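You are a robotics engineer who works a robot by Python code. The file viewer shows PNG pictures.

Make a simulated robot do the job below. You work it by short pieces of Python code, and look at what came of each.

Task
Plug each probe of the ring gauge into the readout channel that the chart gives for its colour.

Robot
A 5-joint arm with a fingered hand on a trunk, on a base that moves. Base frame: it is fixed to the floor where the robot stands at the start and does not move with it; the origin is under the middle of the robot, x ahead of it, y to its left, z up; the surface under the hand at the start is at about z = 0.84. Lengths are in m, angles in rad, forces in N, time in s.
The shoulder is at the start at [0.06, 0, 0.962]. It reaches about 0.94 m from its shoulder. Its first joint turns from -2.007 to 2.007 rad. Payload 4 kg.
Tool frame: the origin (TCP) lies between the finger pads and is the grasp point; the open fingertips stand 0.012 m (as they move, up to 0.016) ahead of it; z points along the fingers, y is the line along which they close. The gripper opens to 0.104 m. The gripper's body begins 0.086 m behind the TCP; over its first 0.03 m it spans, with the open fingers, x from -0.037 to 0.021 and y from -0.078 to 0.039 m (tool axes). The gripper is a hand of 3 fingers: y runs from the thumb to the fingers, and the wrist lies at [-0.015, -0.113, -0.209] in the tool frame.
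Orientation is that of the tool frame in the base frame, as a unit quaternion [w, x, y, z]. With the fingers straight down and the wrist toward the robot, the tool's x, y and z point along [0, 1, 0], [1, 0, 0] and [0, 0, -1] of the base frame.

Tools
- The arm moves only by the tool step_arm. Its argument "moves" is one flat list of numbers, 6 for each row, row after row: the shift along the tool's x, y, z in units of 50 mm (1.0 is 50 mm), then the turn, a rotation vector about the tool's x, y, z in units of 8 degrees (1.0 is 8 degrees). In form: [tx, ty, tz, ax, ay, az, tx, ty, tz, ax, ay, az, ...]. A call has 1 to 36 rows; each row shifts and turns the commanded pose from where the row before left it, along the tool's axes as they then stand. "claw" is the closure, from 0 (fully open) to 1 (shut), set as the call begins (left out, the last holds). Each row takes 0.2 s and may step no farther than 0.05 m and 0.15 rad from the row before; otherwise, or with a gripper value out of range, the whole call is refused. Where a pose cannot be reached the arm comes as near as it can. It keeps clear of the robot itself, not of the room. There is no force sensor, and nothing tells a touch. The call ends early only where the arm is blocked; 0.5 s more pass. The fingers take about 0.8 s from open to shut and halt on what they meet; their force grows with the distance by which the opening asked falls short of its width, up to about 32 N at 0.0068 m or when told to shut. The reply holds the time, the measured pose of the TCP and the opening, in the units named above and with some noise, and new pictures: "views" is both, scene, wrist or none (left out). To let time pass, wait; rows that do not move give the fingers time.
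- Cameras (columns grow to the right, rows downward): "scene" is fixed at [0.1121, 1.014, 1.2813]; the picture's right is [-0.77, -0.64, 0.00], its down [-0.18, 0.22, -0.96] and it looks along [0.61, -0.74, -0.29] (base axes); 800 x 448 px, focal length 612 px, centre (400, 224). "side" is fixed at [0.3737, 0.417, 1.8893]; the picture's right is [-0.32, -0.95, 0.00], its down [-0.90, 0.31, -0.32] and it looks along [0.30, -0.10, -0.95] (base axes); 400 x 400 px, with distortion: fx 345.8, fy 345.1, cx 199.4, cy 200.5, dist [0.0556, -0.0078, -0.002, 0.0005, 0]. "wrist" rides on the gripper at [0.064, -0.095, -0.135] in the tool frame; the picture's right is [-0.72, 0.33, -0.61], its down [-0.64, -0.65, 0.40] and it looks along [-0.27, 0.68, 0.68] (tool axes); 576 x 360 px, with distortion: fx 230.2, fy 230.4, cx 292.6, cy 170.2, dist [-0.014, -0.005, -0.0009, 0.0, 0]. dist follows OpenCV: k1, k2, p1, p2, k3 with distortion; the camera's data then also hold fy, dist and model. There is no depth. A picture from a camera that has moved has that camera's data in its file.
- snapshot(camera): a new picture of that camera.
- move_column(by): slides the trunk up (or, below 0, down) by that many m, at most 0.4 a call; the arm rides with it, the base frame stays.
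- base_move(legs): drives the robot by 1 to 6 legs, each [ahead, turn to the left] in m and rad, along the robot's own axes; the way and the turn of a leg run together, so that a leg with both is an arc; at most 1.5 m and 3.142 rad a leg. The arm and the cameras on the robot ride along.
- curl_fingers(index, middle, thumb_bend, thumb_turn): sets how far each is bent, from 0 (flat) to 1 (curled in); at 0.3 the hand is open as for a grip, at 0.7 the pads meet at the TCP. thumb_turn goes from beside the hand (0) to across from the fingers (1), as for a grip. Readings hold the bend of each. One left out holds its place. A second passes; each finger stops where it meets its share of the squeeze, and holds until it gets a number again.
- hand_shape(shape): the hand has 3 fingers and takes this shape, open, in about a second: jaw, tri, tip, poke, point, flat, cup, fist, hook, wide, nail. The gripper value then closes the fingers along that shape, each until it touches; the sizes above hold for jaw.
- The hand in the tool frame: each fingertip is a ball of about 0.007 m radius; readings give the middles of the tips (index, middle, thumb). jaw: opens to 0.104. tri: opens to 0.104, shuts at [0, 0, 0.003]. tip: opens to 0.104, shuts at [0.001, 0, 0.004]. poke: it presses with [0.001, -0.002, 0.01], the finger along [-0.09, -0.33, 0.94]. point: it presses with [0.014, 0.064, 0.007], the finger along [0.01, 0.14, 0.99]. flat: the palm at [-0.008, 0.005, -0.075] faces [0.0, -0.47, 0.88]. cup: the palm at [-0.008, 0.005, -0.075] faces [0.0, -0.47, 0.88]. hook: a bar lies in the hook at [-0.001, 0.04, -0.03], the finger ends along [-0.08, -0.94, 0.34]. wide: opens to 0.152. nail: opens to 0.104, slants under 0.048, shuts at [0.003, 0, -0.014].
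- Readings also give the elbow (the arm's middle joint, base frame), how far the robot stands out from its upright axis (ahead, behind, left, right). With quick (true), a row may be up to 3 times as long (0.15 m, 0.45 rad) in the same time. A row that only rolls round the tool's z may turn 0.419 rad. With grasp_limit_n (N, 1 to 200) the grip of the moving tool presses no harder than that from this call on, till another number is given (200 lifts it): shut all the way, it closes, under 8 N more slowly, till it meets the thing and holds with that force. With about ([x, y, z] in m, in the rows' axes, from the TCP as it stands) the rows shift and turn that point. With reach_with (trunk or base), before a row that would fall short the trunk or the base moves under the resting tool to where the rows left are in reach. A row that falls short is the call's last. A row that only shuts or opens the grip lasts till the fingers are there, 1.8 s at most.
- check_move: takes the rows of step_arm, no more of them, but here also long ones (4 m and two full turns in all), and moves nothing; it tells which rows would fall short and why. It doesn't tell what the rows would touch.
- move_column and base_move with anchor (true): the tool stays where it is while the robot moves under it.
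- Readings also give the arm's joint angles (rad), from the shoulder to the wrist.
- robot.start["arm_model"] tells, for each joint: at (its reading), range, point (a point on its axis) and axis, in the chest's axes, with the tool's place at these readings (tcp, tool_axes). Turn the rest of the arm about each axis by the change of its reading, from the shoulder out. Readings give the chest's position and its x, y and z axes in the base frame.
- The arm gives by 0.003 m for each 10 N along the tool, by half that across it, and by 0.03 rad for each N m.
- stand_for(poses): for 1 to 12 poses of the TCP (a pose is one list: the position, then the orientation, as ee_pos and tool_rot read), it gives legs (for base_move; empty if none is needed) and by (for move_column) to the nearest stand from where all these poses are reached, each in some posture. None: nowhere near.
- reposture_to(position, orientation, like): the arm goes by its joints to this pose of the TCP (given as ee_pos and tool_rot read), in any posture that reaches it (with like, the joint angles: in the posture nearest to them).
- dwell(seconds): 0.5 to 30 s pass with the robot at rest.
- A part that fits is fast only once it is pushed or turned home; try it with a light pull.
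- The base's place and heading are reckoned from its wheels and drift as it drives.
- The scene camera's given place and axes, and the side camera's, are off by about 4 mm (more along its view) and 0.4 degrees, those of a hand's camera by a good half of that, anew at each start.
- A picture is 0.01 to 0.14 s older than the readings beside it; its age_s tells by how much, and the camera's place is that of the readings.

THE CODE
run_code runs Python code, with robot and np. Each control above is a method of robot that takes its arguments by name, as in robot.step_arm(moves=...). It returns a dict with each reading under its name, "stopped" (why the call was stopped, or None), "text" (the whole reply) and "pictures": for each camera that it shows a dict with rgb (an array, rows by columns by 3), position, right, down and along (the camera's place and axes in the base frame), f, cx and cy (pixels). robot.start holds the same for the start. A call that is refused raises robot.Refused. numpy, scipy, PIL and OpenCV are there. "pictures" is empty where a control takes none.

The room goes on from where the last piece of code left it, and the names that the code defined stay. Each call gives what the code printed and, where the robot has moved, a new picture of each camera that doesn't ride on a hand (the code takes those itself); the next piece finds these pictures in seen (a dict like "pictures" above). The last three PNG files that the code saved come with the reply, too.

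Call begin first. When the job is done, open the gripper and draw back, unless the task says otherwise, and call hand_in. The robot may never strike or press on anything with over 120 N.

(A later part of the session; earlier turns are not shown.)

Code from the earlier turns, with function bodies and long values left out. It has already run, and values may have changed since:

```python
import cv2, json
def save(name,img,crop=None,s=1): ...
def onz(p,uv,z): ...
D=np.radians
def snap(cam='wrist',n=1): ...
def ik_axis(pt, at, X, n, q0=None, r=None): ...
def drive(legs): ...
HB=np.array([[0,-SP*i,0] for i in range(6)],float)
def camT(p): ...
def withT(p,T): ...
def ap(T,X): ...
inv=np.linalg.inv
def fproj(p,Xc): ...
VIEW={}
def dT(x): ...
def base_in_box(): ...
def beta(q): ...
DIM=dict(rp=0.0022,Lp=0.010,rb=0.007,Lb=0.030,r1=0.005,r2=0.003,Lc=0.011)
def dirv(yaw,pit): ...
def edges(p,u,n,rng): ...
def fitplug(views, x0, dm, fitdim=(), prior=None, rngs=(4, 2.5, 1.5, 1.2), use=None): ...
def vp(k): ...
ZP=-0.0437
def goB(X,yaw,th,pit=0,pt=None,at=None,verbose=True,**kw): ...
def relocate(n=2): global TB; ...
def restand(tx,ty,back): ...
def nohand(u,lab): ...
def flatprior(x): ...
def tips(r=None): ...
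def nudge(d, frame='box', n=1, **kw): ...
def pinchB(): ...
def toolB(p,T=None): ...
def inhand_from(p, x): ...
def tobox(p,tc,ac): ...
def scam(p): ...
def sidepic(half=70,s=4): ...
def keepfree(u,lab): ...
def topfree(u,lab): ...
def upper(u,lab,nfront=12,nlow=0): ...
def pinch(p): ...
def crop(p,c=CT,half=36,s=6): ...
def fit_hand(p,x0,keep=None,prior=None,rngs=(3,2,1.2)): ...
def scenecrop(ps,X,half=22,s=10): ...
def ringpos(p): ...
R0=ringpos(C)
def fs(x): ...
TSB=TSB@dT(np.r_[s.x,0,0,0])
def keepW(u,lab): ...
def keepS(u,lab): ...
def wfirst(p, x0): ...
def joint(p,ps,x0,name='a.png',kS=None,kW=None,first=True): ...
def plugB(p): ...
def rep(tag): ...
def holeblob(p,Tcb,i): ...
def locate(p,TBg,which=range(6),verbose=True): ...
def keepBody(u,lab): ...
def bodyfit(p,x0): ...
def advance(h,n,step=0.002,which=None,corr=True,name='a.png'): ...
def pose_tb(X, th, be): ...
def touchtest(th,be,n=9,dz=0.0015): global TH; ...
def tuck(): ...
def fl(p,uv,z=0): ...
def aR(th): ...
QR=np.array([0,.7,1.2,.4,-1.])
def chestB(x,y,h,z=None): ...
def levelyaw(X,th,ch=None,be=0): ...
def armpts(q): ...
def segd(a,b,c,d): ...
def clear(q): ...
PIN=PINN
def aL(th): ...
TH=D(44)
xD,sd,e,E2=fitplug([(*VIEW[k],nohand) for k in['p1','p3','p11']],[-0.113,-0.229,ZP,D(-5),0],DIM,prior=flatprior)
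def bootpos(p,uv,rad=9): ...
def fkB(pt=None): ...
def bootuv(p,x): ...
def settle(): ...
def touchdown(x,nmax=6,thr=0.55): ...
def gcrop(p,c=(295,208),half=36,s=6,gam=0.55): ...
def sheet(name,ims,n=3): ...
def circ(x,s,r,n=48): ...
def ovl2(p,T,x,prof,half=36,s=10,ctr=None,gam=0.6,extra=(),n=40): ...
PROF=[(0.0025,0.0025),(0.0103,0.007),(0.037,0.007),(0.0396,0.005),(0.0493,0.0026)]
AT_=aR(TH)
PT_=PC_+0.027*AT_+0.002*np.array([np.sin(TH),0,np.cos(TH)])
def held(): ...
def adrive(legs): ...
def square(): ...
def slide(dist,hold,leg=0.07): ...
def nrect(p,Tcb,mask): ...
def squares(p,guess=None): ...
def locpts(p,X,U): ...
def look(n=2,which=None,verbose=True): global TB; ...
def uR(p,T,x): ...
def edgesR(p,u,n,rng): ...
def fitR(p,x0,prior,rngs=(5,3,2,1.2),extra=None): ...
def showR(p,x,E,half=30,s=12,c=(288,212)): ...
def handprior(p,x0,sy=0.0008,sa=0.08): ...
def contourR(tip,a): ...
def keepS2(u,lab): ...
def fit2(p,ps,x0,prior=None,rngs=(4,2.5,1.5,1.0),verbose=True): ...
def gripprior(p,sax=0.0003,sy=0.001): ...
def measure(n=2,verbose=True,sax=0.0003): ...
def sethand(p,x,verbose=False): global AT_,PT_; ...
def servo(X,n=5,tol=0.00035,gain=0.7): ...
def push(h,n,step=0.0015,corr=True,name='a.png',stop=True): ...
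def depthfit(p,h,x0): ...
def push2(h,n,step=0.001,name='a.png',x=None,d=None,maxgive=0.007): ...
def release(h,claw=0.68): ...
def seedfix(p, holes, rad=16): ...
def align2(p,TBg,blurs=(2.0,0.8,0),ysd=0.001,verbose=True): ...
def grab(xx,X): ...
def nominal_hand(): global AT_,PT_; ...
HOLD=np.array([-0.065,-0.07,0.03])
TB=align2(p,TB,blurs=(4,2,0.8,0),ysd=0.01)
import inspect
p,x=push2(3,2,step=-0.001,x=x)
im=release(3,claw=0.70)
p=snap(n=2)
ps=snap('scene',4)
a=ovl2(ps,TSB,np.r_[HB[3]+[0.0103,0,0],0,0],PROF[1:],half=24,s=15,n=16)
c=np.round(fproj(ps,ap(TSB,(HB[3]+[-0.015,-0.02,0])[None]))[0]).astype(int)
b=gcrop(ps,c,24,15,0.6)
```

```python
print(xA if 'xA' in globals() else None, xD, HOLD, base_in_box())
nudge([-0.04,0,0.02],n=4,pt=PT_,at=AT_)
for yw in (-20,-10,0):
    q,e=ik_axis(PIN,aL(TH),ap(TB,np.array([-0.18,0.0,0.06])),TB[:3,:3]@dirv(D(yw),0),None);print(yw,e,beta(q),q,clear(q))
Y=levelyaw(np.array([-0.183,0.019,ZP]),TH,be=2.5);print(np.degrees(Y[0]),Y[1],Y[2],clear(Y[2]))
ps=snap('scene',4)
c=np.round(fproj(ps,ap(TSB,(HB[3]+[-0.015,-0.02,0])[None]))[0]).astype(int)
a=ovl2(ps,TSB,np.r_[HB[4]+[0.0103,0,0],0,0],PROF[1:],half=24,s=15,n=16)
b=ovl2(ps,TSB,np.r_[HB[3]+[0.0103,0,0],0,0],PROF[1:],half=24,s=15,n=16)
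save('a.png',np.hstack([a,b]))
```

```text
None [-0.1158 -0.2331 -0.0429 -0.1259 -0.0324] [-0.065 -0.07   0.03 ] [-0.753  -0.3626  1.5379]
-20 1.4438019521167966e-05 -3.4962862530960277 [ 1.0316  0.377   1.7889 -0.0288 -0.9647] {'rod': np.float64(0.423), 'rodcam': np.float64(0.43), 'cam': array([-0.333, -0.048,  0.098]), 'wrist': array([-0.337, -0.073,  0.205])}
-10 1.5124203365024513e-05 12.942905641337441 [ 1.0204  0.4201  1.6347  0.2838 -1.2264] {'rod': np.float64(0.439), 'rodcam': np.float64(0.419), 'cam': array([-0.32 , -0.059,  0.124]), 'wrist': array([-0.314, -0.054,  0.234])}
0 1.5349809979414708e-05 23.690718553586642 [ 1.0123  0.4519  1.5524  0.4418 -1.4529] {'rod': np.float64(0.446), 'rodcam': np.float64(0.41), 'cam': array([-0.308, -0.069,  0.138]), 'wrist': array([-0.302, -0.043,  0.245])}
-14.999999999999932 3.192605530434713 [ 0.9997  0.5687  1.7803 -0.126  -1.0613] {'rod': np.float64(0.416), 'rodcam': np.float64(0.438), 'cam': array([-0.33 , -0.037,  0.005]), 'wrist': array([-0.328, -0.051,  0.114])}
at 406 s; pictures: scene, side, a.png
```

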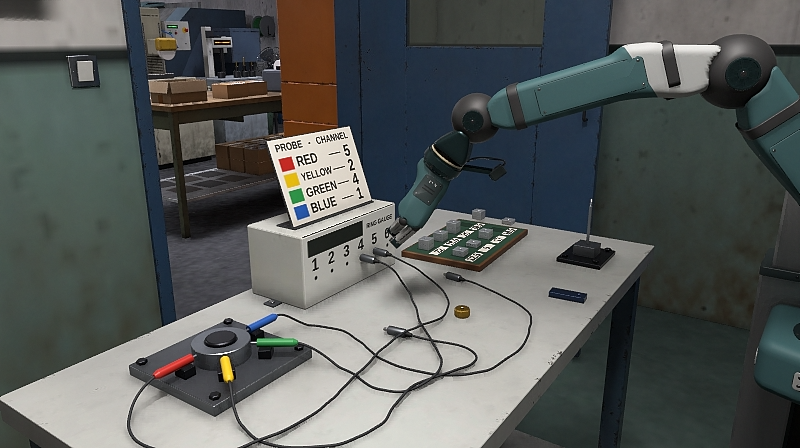

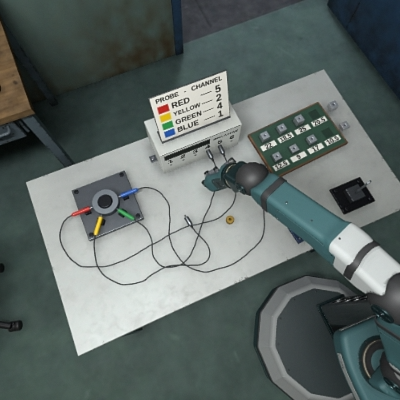

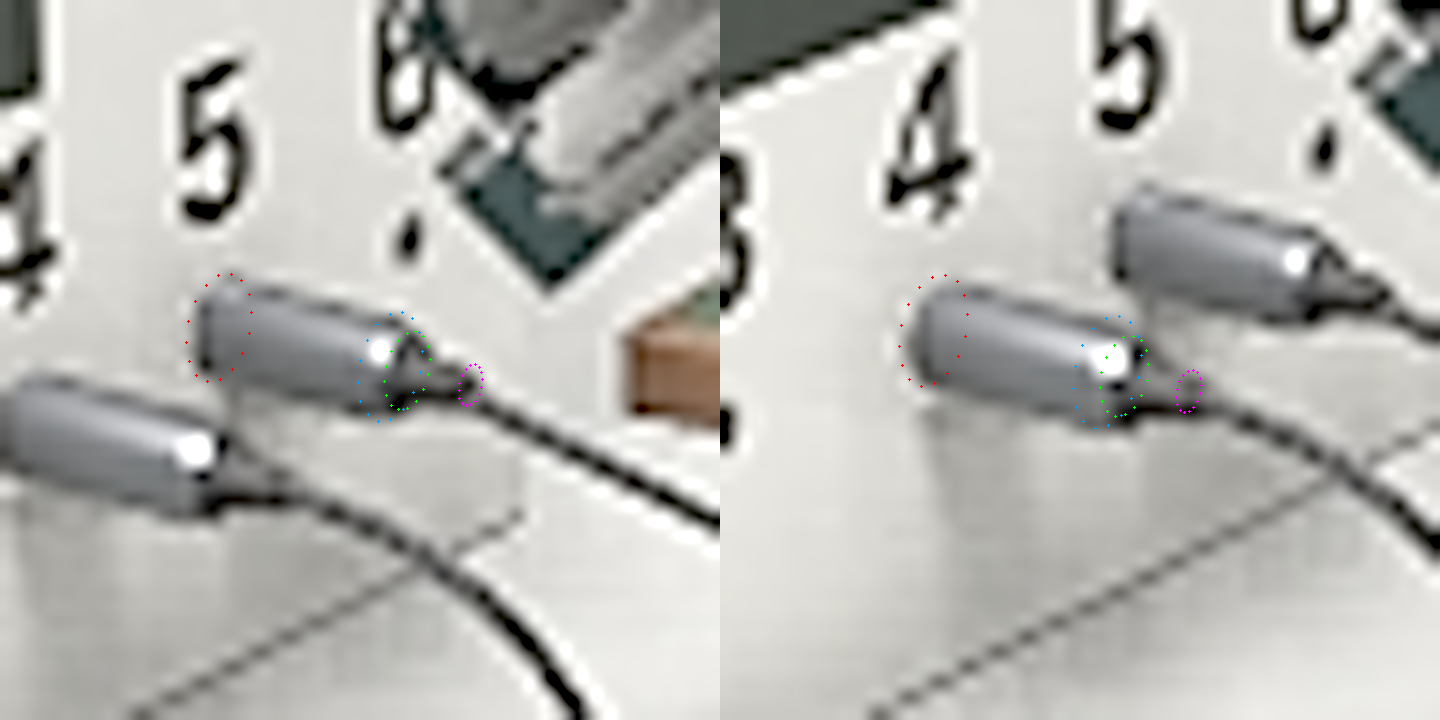

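```python
goB([-0.15,-0.0,0.07],D(-10),TH,claw=0.72);settle()
p=snap(n=2);TB=align2(p,TB,blurs=(4,2,0.8,0),ysd=0.01);VIEW['A1']=[p,inv(camT(p))@TB]
save('b.png',cv2.resize(p['rgb'],None,fx=2,fy=2,interpolation=cv2.INTER_CUBIC))
x0=np.array([-0.157,0.018,ZP,D(-3),0])
save('a.png',ovl2(p,VIEW['A1'][1],x0,PROF,half=45,s=8))
```

```text
at [-0.1526 -0.0015  0.0706] beta 14.5 q [ 1.042  0.485  1.501  0.37  -1.255]
align mm [ 1.02 -0.67 -1.98] yaw -0.0011 sg 7.4 n 1662
at 408 s; pictures: scene, side, b.png, a.png
```

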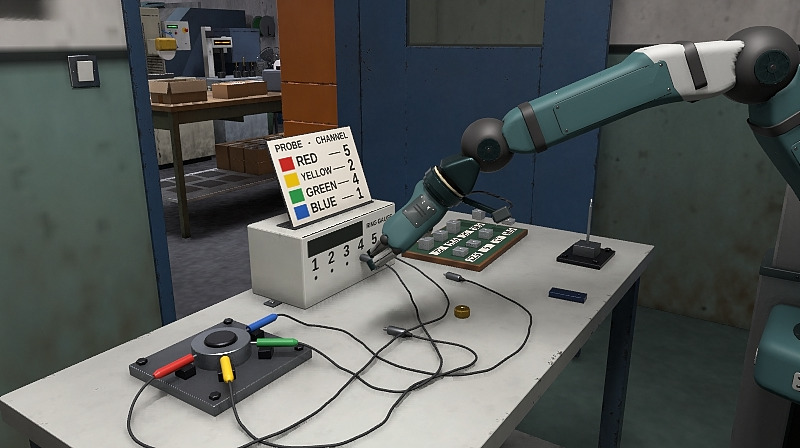

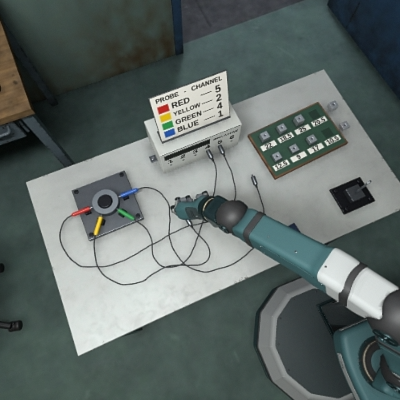

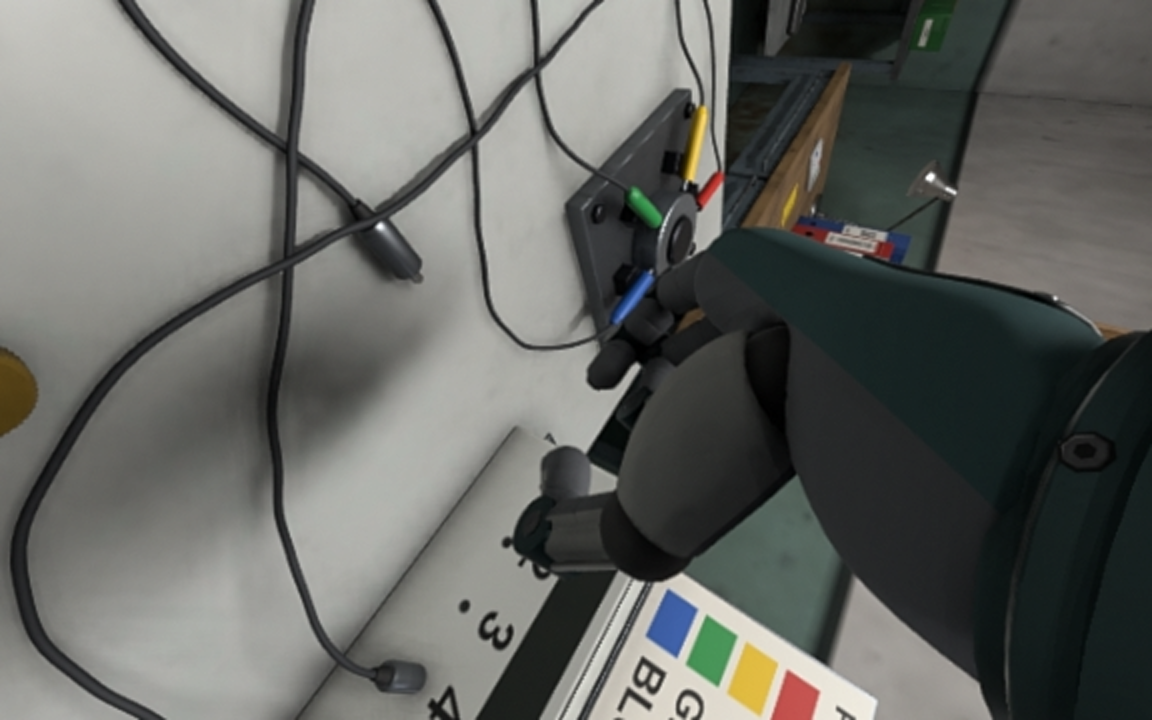

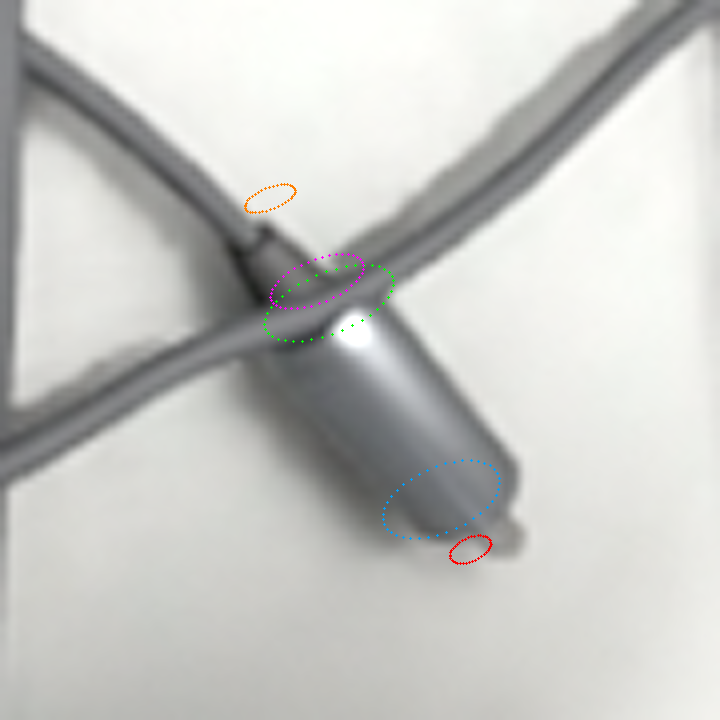

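```python
goB([-0.17,0.01,0.02],D(-15),TH);settle()
p=snap(n=2);TB=align2(p,TB,blurs=(4,2,0.8,0),ysd=0.01);VIEW['A2']=[p,inv(camT(p))@TB]
x0=np.array([-0.157,0.022,ZP,D(3),0])
xx,sd,e,E=fitplug([(*VIEW['A1'],nohand),(*VIEW['A2'],nohand)],x0,DIM,prior=flatprior,rngs=(5,4,2.5,1.5,1.2))
print(xx,np.degrees(xx[3:]),sd,e)
save('b.png',cv2.resize(p['rgb'],None,fx=2,fy=2,interpolation=cv2.INTER_CUBIC))
save('a.png',np.hstack([ovl2(*VIEW[k],xx,PROF,half=60,s=6) for k in ('A1','A2')]))
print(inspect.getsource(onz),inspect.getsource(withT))
```

```text
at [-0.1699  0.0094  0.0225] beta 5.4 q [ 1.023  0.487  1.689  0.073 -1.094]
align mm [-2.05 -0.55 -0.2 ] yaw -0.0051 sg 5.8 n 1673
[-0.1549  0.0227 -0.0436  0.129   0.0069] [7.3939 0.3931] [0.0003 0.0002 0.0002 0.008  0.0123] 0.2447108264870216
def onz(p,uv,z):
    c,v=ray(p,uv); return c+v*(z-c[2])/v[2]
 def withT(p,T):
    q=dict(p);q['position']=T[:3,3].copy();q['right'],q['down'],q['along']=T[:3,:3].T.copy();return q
at 409 s; pictures: scene, side, b.png, a.png
```

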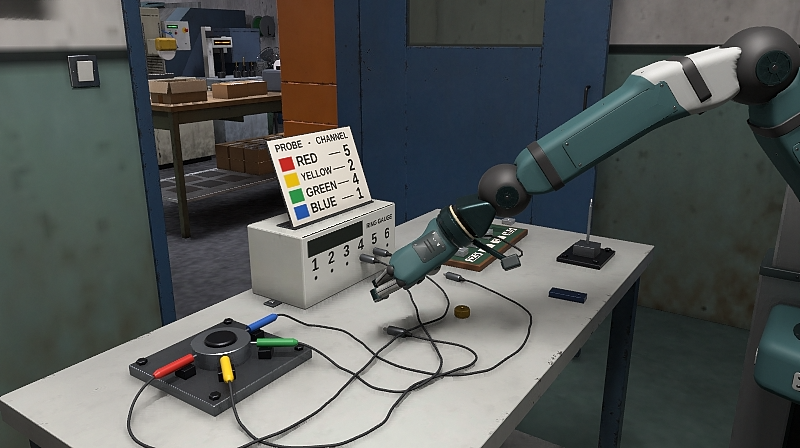

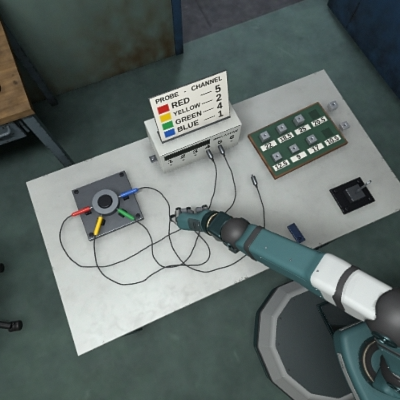

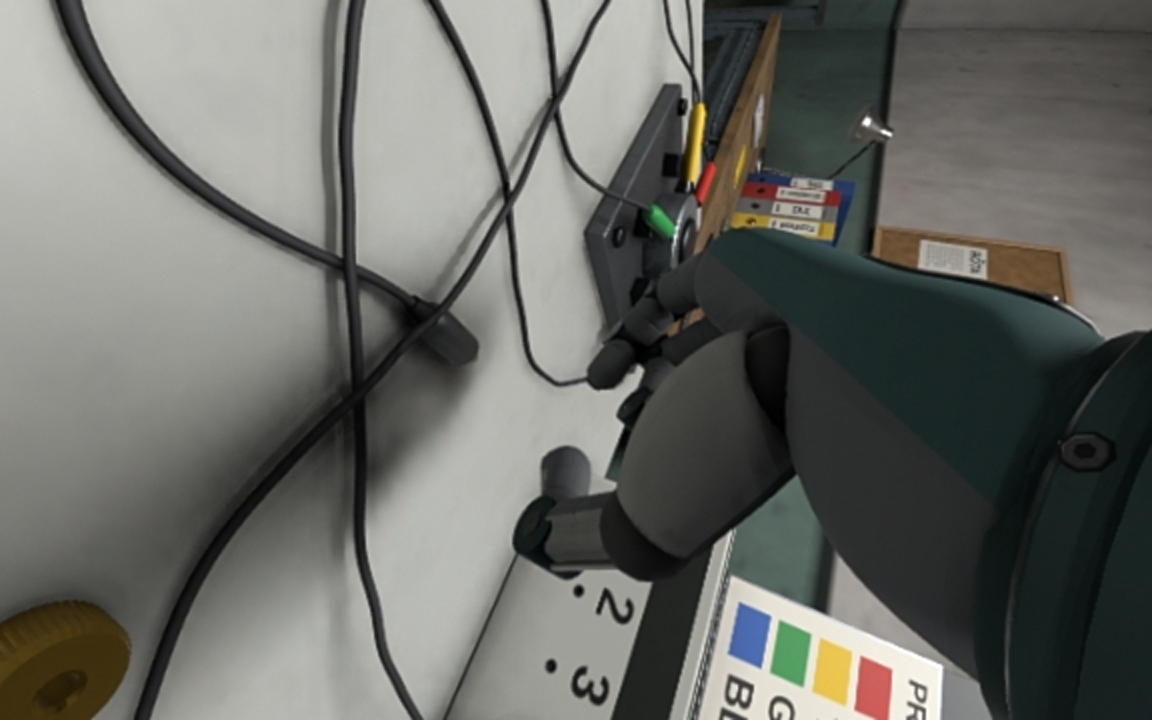

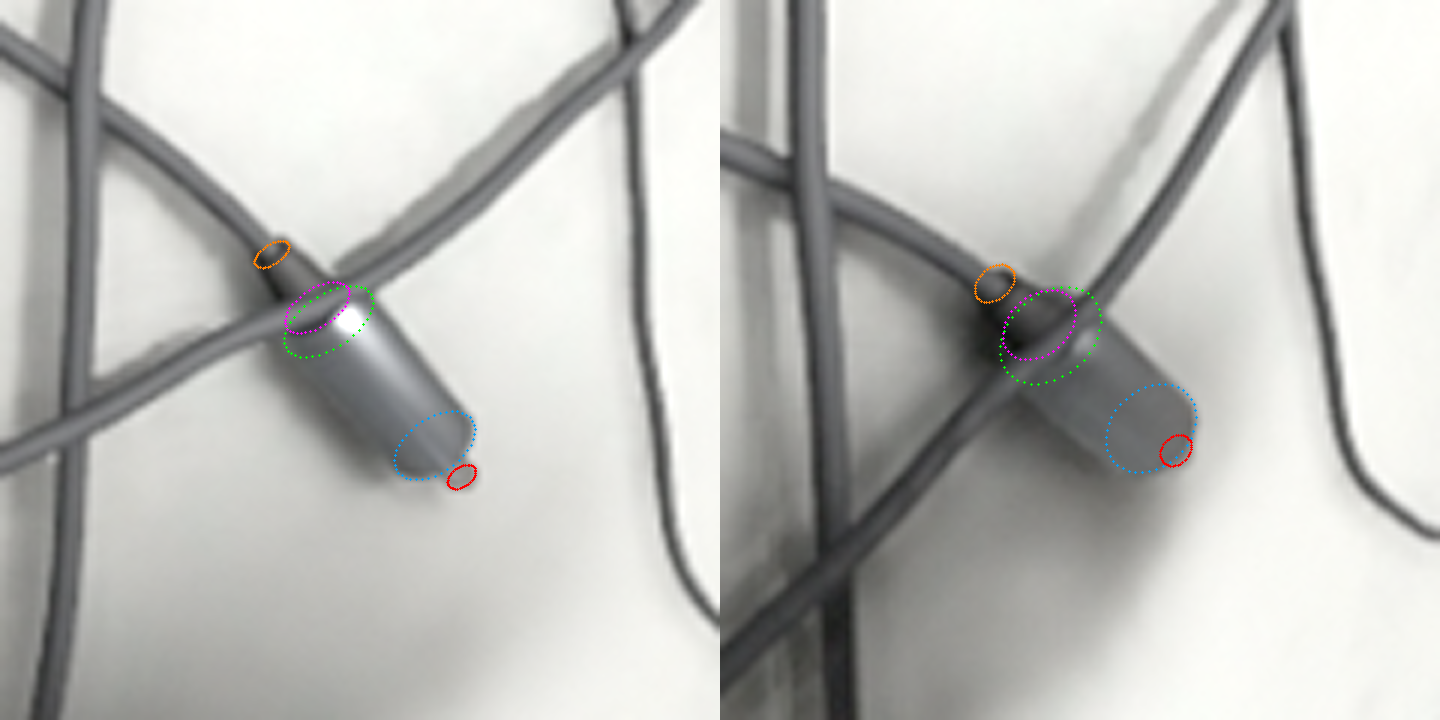

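```python
from scipy.interpolate import interp1d
c1=np.array([(200,305),(250,280),(290,259),(330,237),(360,223),(390,209),(420,184),(450,156),(475,135)])/2
c2=np.array([(230,528),(280,468),(320,428),(358,396),(395,355),(420,330),(445,305),(480,248),(505,202)])/2
def refine(p,c):
    g=cv2.cvtColor(p['f32'],cv2.COLOR_RGB2GRAY);return c
P1=withT(VIEW['A1'][0],inv(VIEW['A1'][1]));P2=withT(VIEW['A2'][0],inv(VIEW['A2'][1]))
t=np.linspace(0,len(c2)-1,400);cc2=interp1d(np.arange(len(c2)),c2,axis=0,kind='cubic')(t)
a=dirv(xx[3],0);l=np.array([-a[1],a[0],0])
for u in c1:
    best=None
    for z in np.arange(-0.050,-0.025,0.0003):
        X=onz(P1,u,z);v=fproj(VIEW['A2'][0],ap(VIEW['A2'][1],X[None]))[0];d=np.linalg.norm(cc2-v,axis=1).min()
        if best is None or d<best[0]: best=(d,X)
    X=best[1];print(np.round(best[0],2),np.round(X*1e3,1),'along %.1f lat %.1f'%((X-xx[:3])@a*1e3,(X-xx[:3])@l*1e3))
```

```text
0.09 [-209.7  -48.9  -40.7] along -63.6 lat -63.9
0.09 [-207.3  -32.8  -38.6] along -59.1 lat -48.3
0.14 [-206.6  -19.   -34.4] along -56.7 lat -34.7
0.01 [-204.    -2.7  -34.4] along -52.0 lat -18.9
0.13 [-201.8    9.5  -32.9] along -48.2 lat -7.0
0.18 [-197.4   24.6  -35. ] along -42.0 lat 7.4
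0.06 [-197.1   43.4  -36.2] along -39.2 lat 26.0
0.01 [-197.5   65.3  -38. ] along -36.8 lat 47.7
7.18 [-196.5   85.7  -40.7] along -33.2 lat 67.8
at 409 s; pictures: none, as the robot has not moved
```

```python
xA=xx.copy()
goB([-0.16,0.03,0.07],D(-12),TH)
drive([[-0.065,0]]);print(base_in_box())
goB([-0.15,0.0,0.07],D(-6),TH);settle()
p=snap(n=2);TB=align2(p,TB,blurs=(4,2,0.8,0),ysd=0.01);VIEW['A3']=[p,inv(camT(p))@TB]
X=xA[:3]-0.026*dirv(xA[3],0);X[2]=ZP
Y=levelyaw(X,TH,be=2.5);print(np.degrees(Y[0]),Y[1],Y[2],clear(Y[2]),base_in_box())
save('a.png',ovl2(*VIEW['A3'],xA,PROF,half=60,s=6))
```

```text
at [-0.1591  0.0281  0.0698] beta 7.8 q [ 1.     0.483  1.536  0.262 -1.134]
base [0.1996, -0.1374, 1.541] None
[-0.7542 -0.4292  1.5441]
at [-0.1501 -0.0011  0.0697] beta 13.3 q [ 0.962  0.588  1.344  0.415 -1.232]
align mm [ 1.97 -0.57  0.78] yaw 0.0058 sg 6.2 n 1695
-10.999999999999927 2.55283980676382 [ 0.9239  0.6609  1.6248 -0.0705 -1.0514] {'rod': np.float64(0.39), 'rodcam': np.float64(0.425), 'cam': array([-0.324, -0.048,  0.004]), 'wrist': array([-0.321, -0.062,  0.113])} [-0.7582 -0.4242  1.5383]
at 412 s; pictures: scene, side, a.png
```

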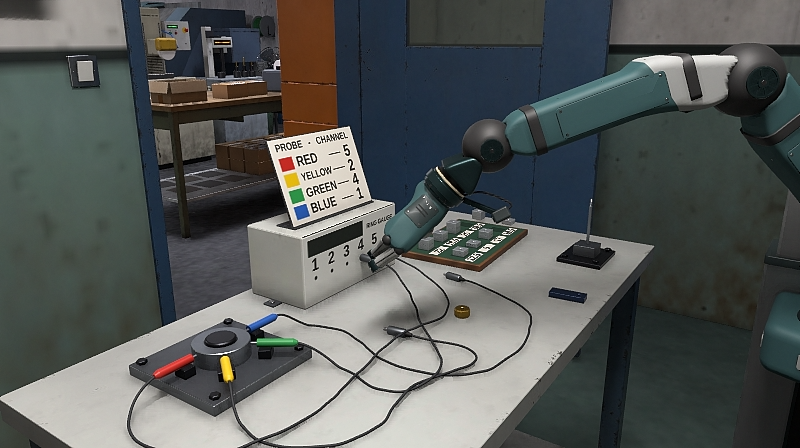

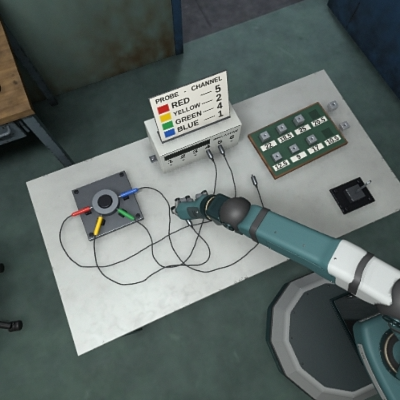

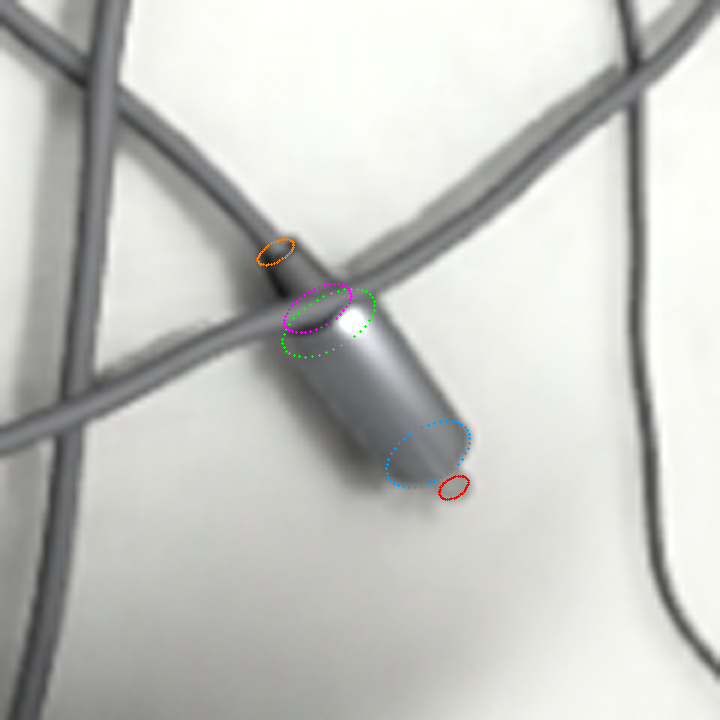

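```python
Y=D(-10.5)
goB(X+[0,0,0.06],Y,TH,claw=0.72);settle();p=look(1)
goB(X+[0,0,0.02],Y,TH,step=0.012);settle();p=look(2);VIEW['A4']=[p,inv(camT(p))@TB]
print(pinch(p),X)
xx,sd,e,E=fitplug([(*VIEW['A4'],nohand),(*VIEW['A3'],nohand)],xA,DIM,prior=flatprior);print(xx,e)
save('a.png',ovl2(*VIEW['A4'],xx,PROF,half=60,s=6));save('b.png',cv2.resize(p['rgb'],None,fx=2,fy=2,interpolation=cv2.INTER_CUBIC))
```

```text
at [-0.1808  0.0182  0.0149] beta 3.4 q [ 0.923  0.572  1.583  0.072 -1.072]
align mm [ 0.02  0.9  -1.88] yaw 0.0001 sg 6.0 n 1027
at [-0.1792  0.0193 -0.0239] beta 3.3 q [ 0.923  0.637  1.602 -0.012 -1.063]
align mm [ 0.63 -0.41  1.28] yaw 0.0 sg 5.8 n 1455
[-0.1807  0.0185 -0.0266] [-0.1806  0.0193 -0.0437]
[-0.1548  0.023  -0.0437  0.1263 -0.0041] 0.11121299474390837
at 416 s; pictures: scene, side, a.png, b.png
```

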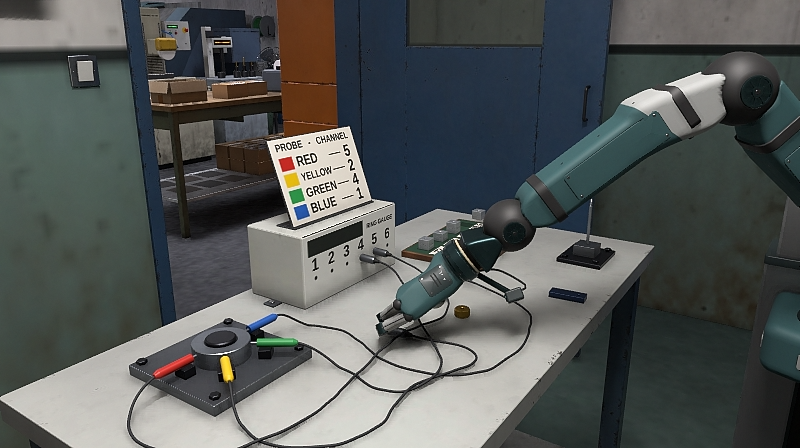

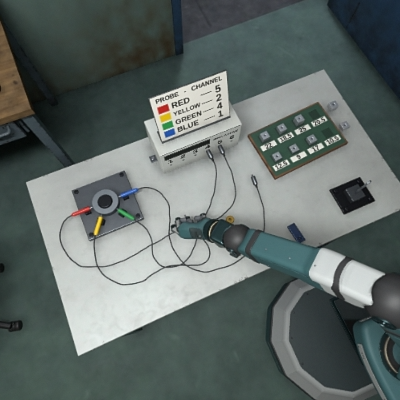

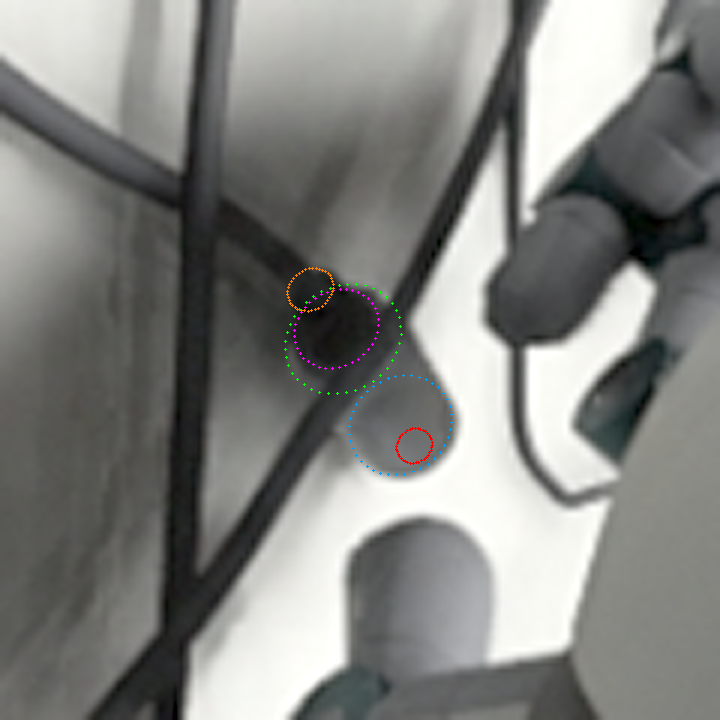

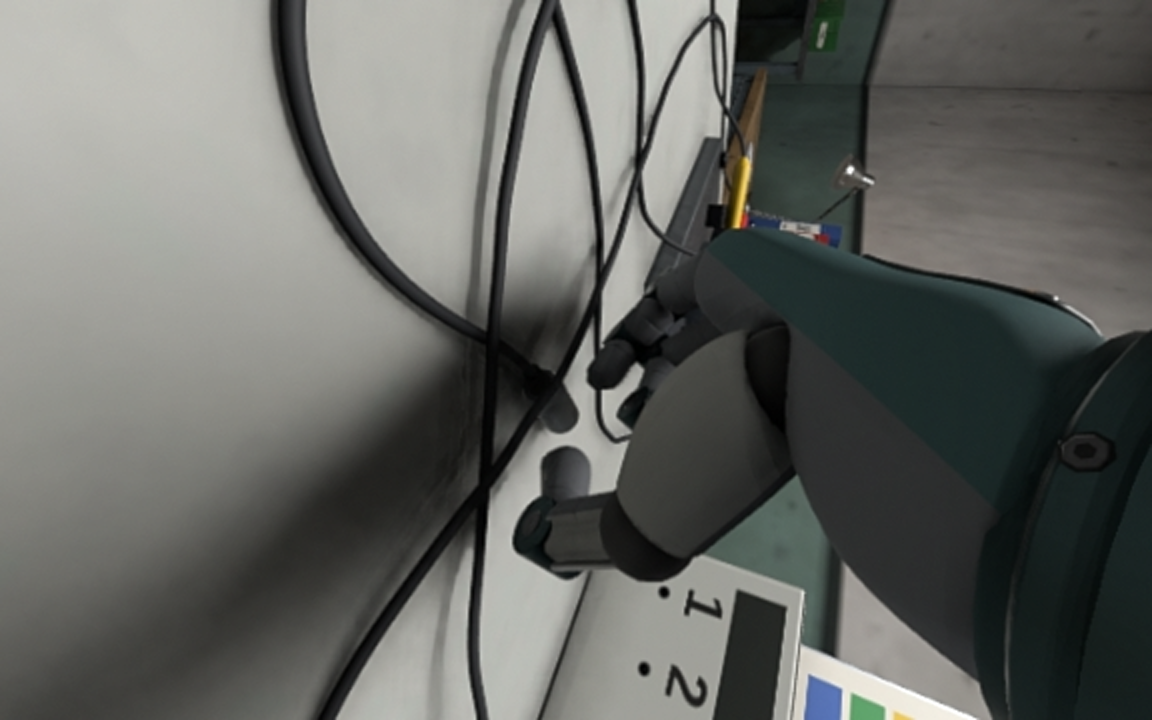

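```python
X=xx[:3]-0.025*dirv(xx[3],0)
grab(xx,X)
```

```text
0 [-178.7   21.   -35.5] [-179.7   21.2  -34.4] [278.32 195.14] [0.0016, 0.0215, -0.0143] [0.0018, -0.0233, -0.015]
1 [-180.3   20.2  -36.8] [-179.7   21.2  -36.7] [280.89 195.77] [0.0016, 0.0215, -0.0143] [0.0018, -0.0233, -0.015]
2 [-181.8   20.1  -39.6] [-180.6   20.6  -38.3] [282.99 196.05] [0.0016, 0.0215, -0.0143] [0.0018, -0.0233, -0.015]
3 [-180.9   20.6  -40.5] [-179.6   21.3  -39.5] [284.42 196.73] [0.0016, 0.0215, -0.0143] [0.0018, -0.0233, -0.015]
4 [-180.9   20.6  -40.5] [-179.6   21.3  -39.5] [284.47 196.76] [0.0016, 0.0215, -0.0143] [0.0018, -0.0233, -0.015]
5 [-179.2   22.2  -39.3] [-180.2   22.7  -38.7] [283.76 199.  ] [0.0021, 0.0211, -0.0142] [0.0018, -0.0233, -0.015]
shut [[0.0039, 0.0066, -0.0138], [-0.0079, -0.0035, -0.0573], [0.0021, -0.0176, -0.0165]] 0.0098
[[0.0036, 0.0071, -0.0147], [-0.0071, -0.0039, -0.0544], [0.0018, -0.0188, -0.0155]] 0.0101
[[0.0036, 0.0071, -0.0147], [-0.0071, -0.0039, -0.0544], [0.0018, -0.0188, -0.0155]] 0.0101
10 [[0.0042, 0.0069, -0.0126], [-0.0082, -0.003, -0.056], [0.0029, -0.0167, -0.0152]] 0.0081
16 [[0.0053, 0.0068, -0.0131], [-0.0081, -0.0023, -0.0589], [0.0027, -0.0166, -0.0151]] 0.0076
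at 432 s; pictures: scene, side, a.png
```

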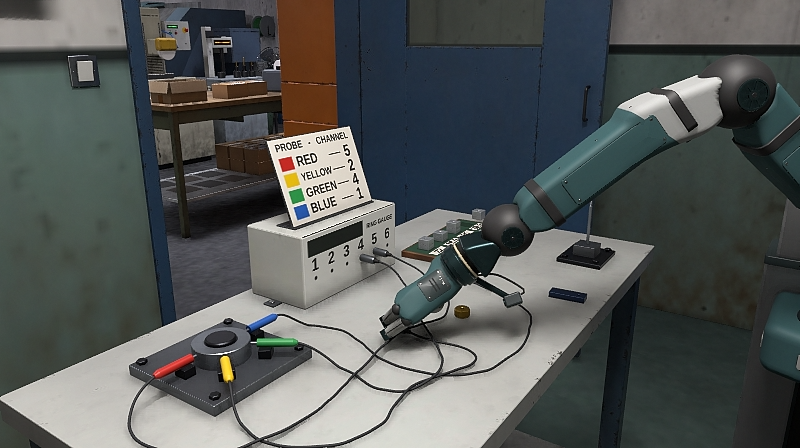

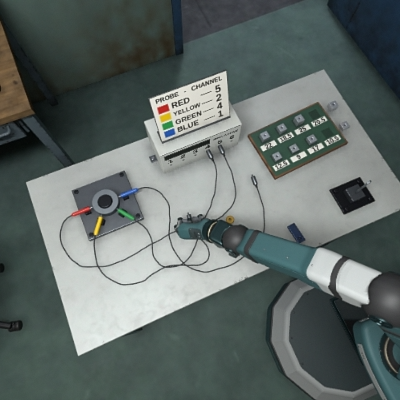

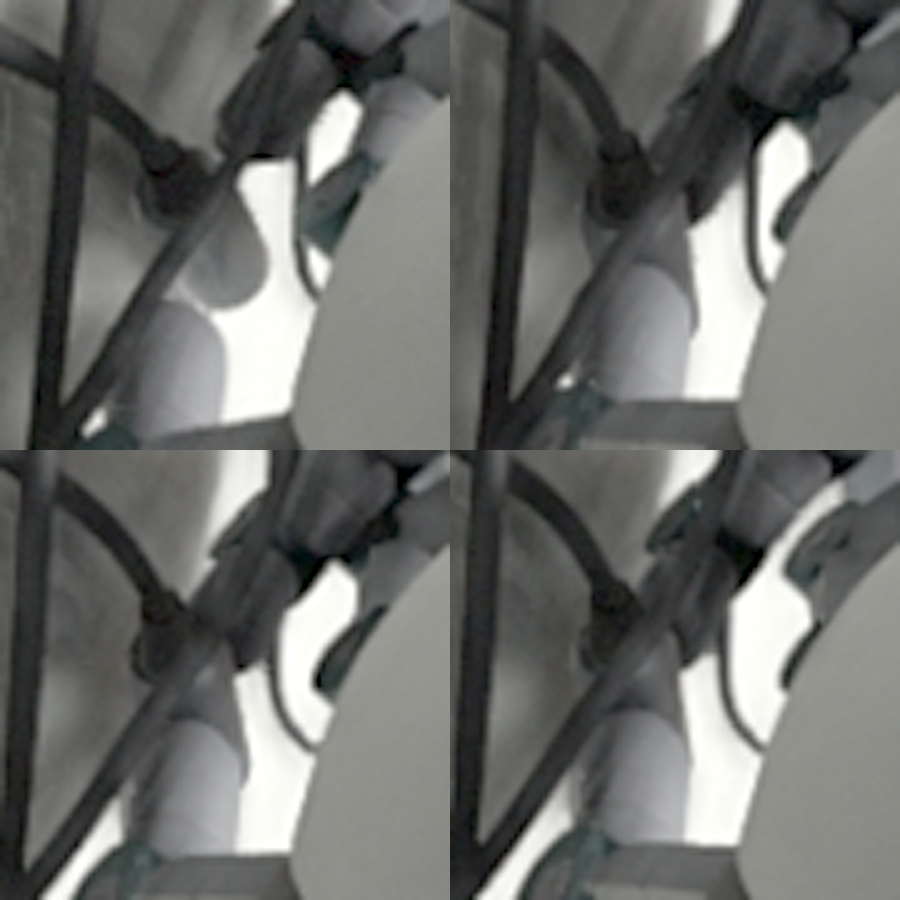

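```python
nominal_hand()
print(fkB(PT_))
nudge([0.02,-0.002,0.003],n=5,pt=PT_,at=AT_);r=settle();p=snap(n=2);im1=gcrop(p,half=70,s=5);print(r['fingertips'],r['gripper_width'])
nudge([0.03,-0.004,0.005],n=6,pt=PT_,at=AT_);r=settle();p=snap(n=2);im2=gcrop(p,half=70,s=5);print(r['fingertips'],r['gripper_width'],fkB(PT_))
save('a.png',np.hstack([im1,im2]));save('b.png',cv2.resize(p['rgb'],None,fx=2,fy=2,interpolation=cv2.INTER_CUBIC))
```

```text
[-0.1518  0.0108 -0.036 ]
[[0.0042, 0.0065, -0.0132], [-0.0081, -0.0023, -0.0589], [0.0038, -0.0173, -0.014]] 0.0072
[[0.0042, 0.0065, -0.0132], [-0.0081, -0.0023, -0.0589], [0.0038, -0.0173, -0.014]] 0.0072 [-0.1017  0.0054 -0.0262]
at 436 s; pictures: scene, side, a.png, b.png
```

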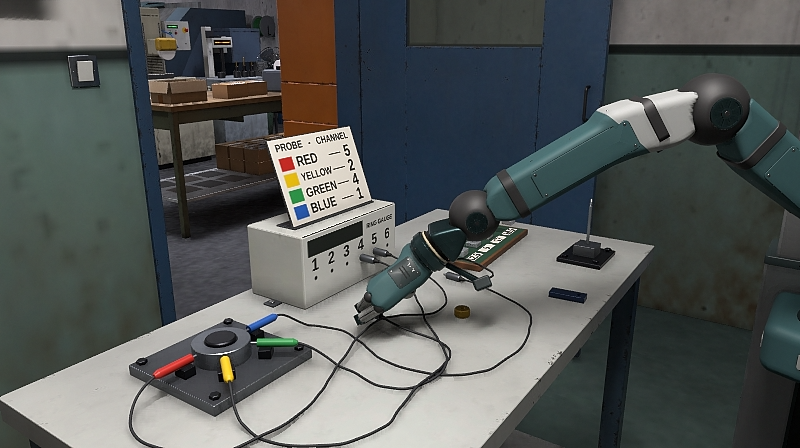

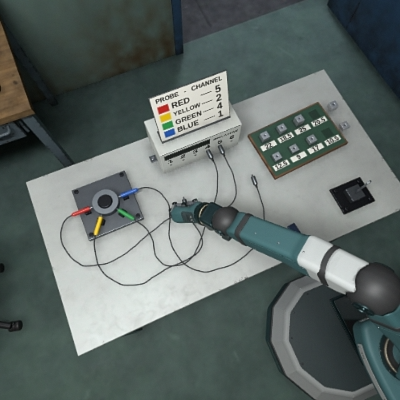

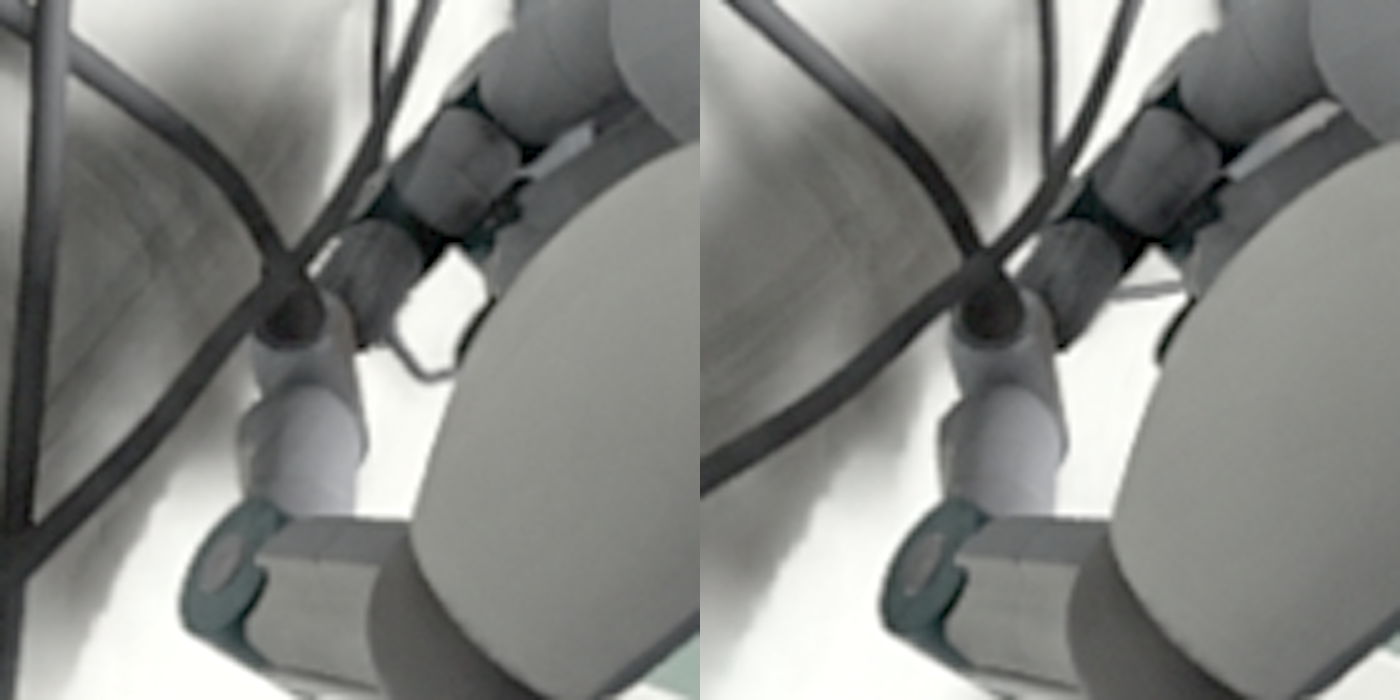

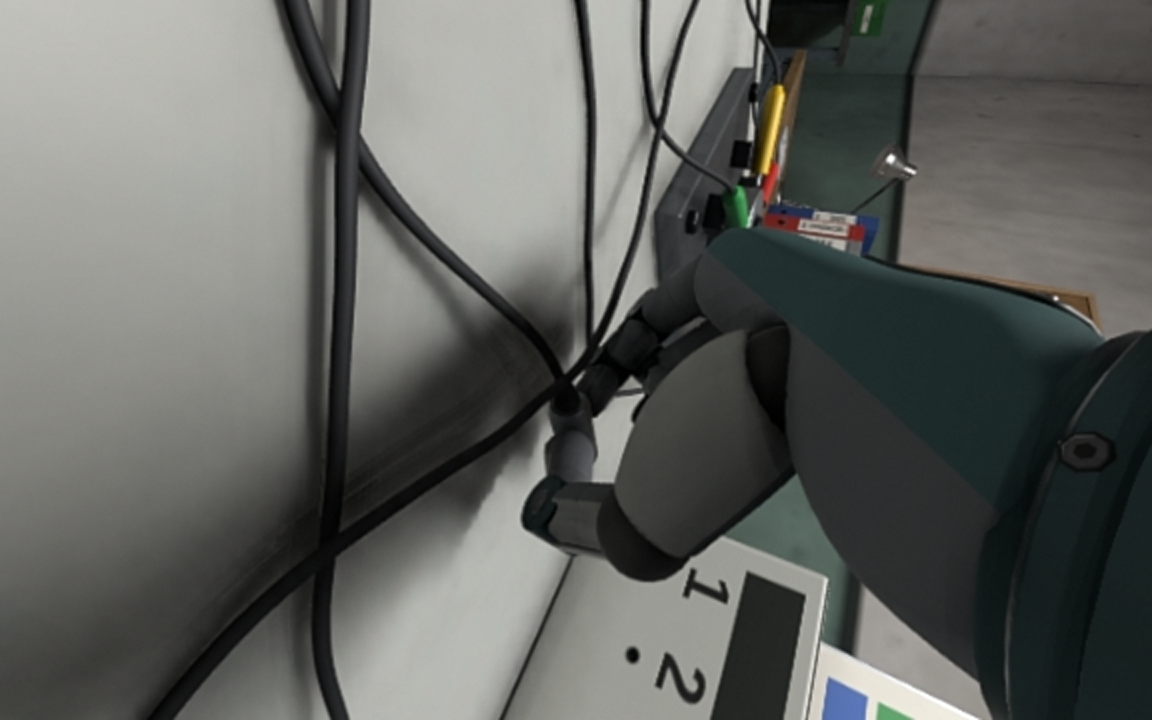

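```python
q,e=ik_axis(PT_,AT_,ap(TB,np.array([-0.08,0.0,0.03])),TB[:3,:3]@dirv(D(-8),D(20)));print(e,q,beta(q),clear(q),dirv(0,D(20)))
```

```text
2.0441357175937647e-05 [ 0.9831  0.6897  1.5376 -0.2935 -1.2924] 0.48578066447257845 {'rod': np.float64(0.373), 'rodcam': np.float64(0.405), 'cam': array([-0.255, -0.066,  0.021]), 'wrist': array([-0.289, -0.079,  0.124])} [0.9397 0.     0.342 ]
at 436 s; pictures: none, as the robot has not moved
```

```python
goB([-0.085,0.0,0.0],D(-8),TH,pt=PT_,at=AT_,step=0.006,astep=0.03)
goB([-0.075,0.0,0.04],D(-8),TH,pit=D(20),pt=PT_,at=AT_,step=0.008,astep=0.04);r=settle();print(r['fingertips'],r['gripper_width'])
p=snap(n=2);save('b.png',cv2.resize(p['rgb'],None,fx=2,fy=2,interpolation=cv2.INTER_CUBIC))
ps=snap('scene',3);save('a.png',cv2.resize(ps['rgb'][230:420,250:550],None,fx=4,fy=4,interpolation=cv2.INTER_CUBIC))
```

```text
at [-0.0845 -0.0009 -0.0002] beta 12.6 q [ 0.981  0.771  1.236  0.335 -1.227]
at [-0.0755 -0.      0.0405] beta 0.8 q [ 0.986  0.686  1.51  -0.262 -1.293]
[[0.0042, 0.0065, -0.0132], [-0.0081, -0.0023, -0.0589], [0.0016, -0.0162, -0.0144]] 0.0071
at 441 s; pictures: scene, side, b.png, a.png
```

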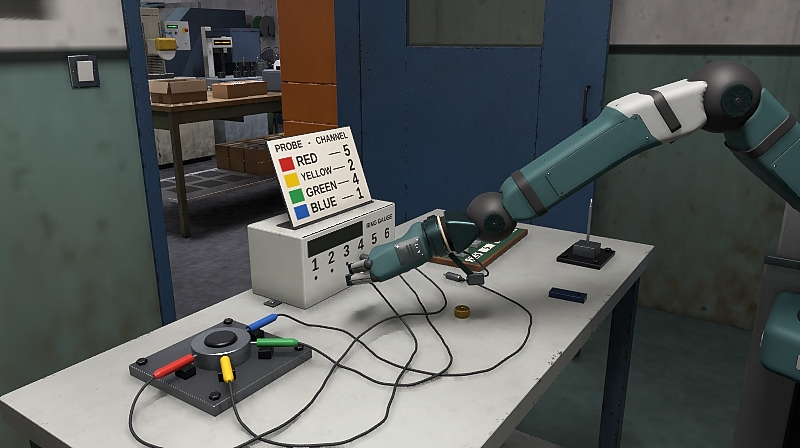

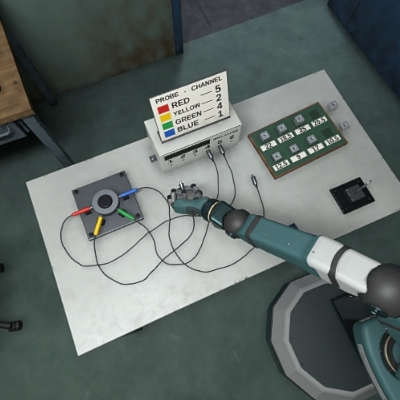

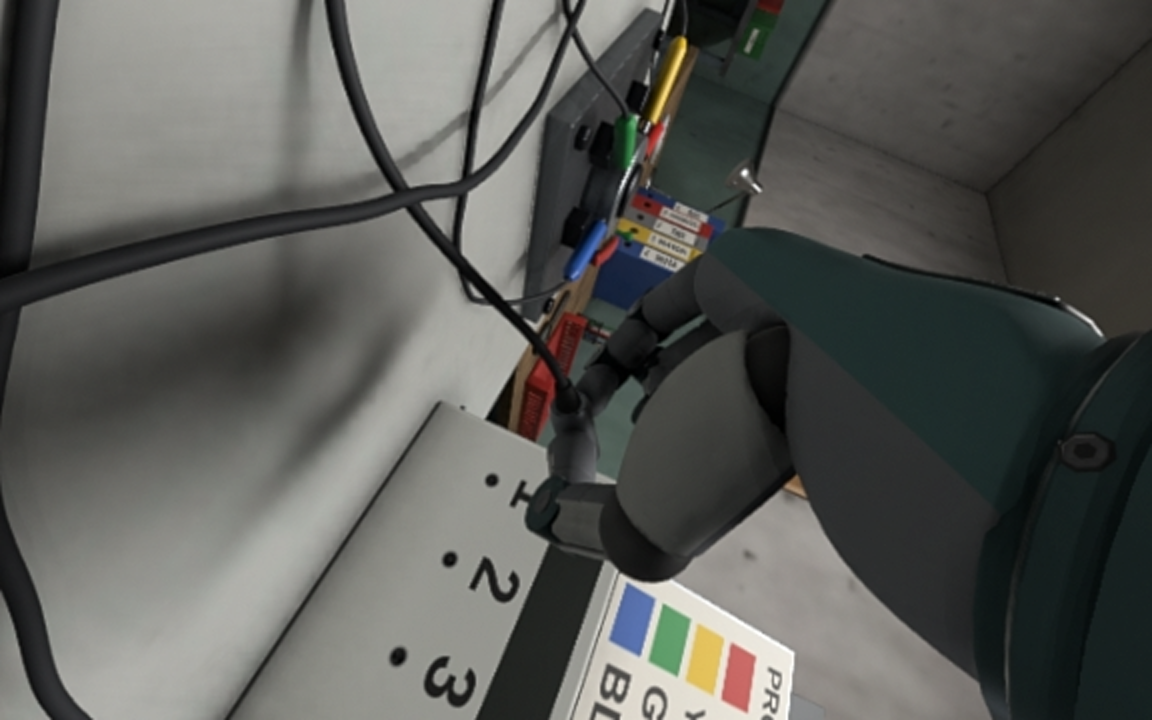

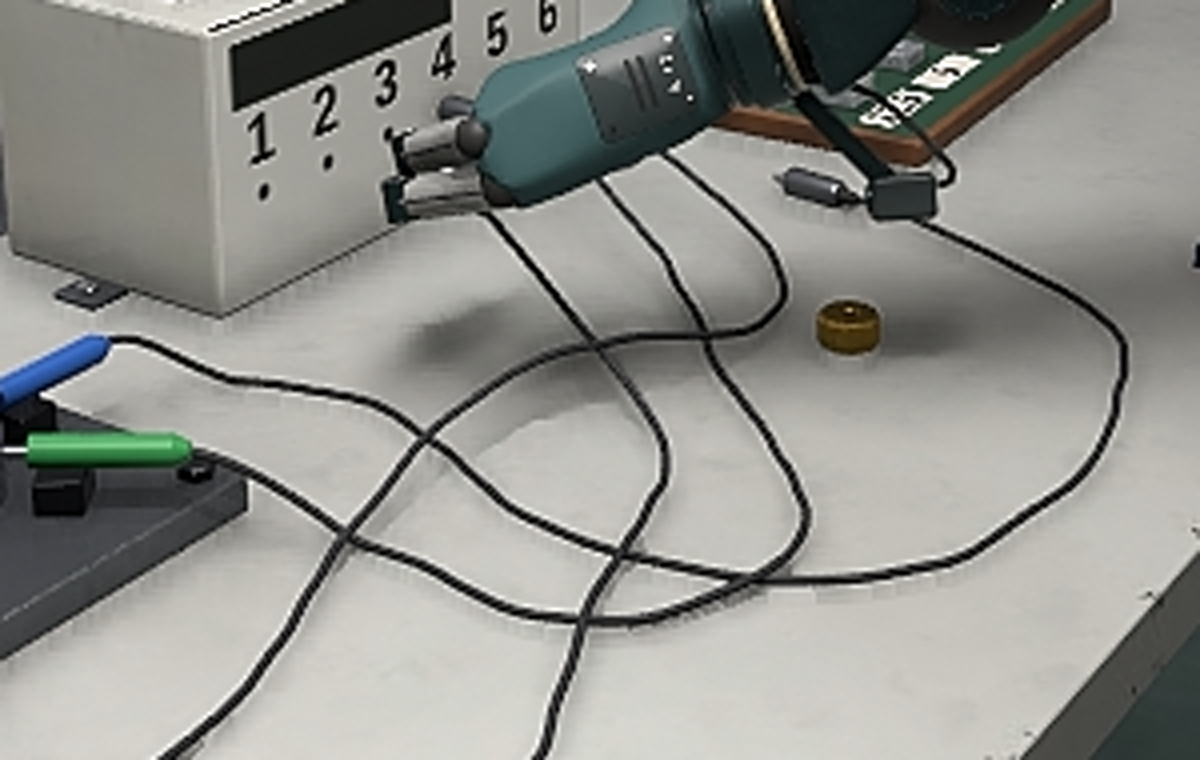

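```python
def betaAt(h,dy):
    q,e=ik_axis(PT_,AT_,ap(TB,HB[h]+[0.005,-dy,0]),TB[:3,:3]@dirv(0,0),QR);return round(beta(q),1),e<1e-3,q
for dy in (0,0.05,0.1,0.15,0.2,0.25): print(dy,betaAt(1,dy),betaAt(0,dy)[0],betaAt(3,dy)[0])
print(base_in_box())
```

```text
0 (np.float64(27.2), np.True_, array([ 1.0792,  1.1205,  0.5551,  0.7996, -1.539 ])) 24.1 31.7
0.05 (np.float64(29.9), np.True_, array([ 1.1351,  1.0047,  0.7704,  0.7198, -1.6095])) 27.7 34.4
0.1 (np.float64(32.6), np.True_, array([ 1.1938,  0.93  ,  0.907 ,  0.6749, -1.6826])) 30.4 37.0
0.15 (np.float64(35.3), np.True_, array([ 1.2552,  0.8759,  1.0052,  0.6449, -1.7581])) 33.0 39.7
0.2 (np.float64(37.9), np.True_, array([ 1.3189,  0.8366,  1.077 ,  0.6238, -1.8359])) 35.7 42.3
0.25 (np.float64(40.5), np.True_, array([ 1.3846,  0.8094,  1.1275,  0.6088, -1.9154])) 38.3 44.9
[-0.7589 -0.4247  1.5382]
at 441 s; pictures: none, as the robot has not moved
```

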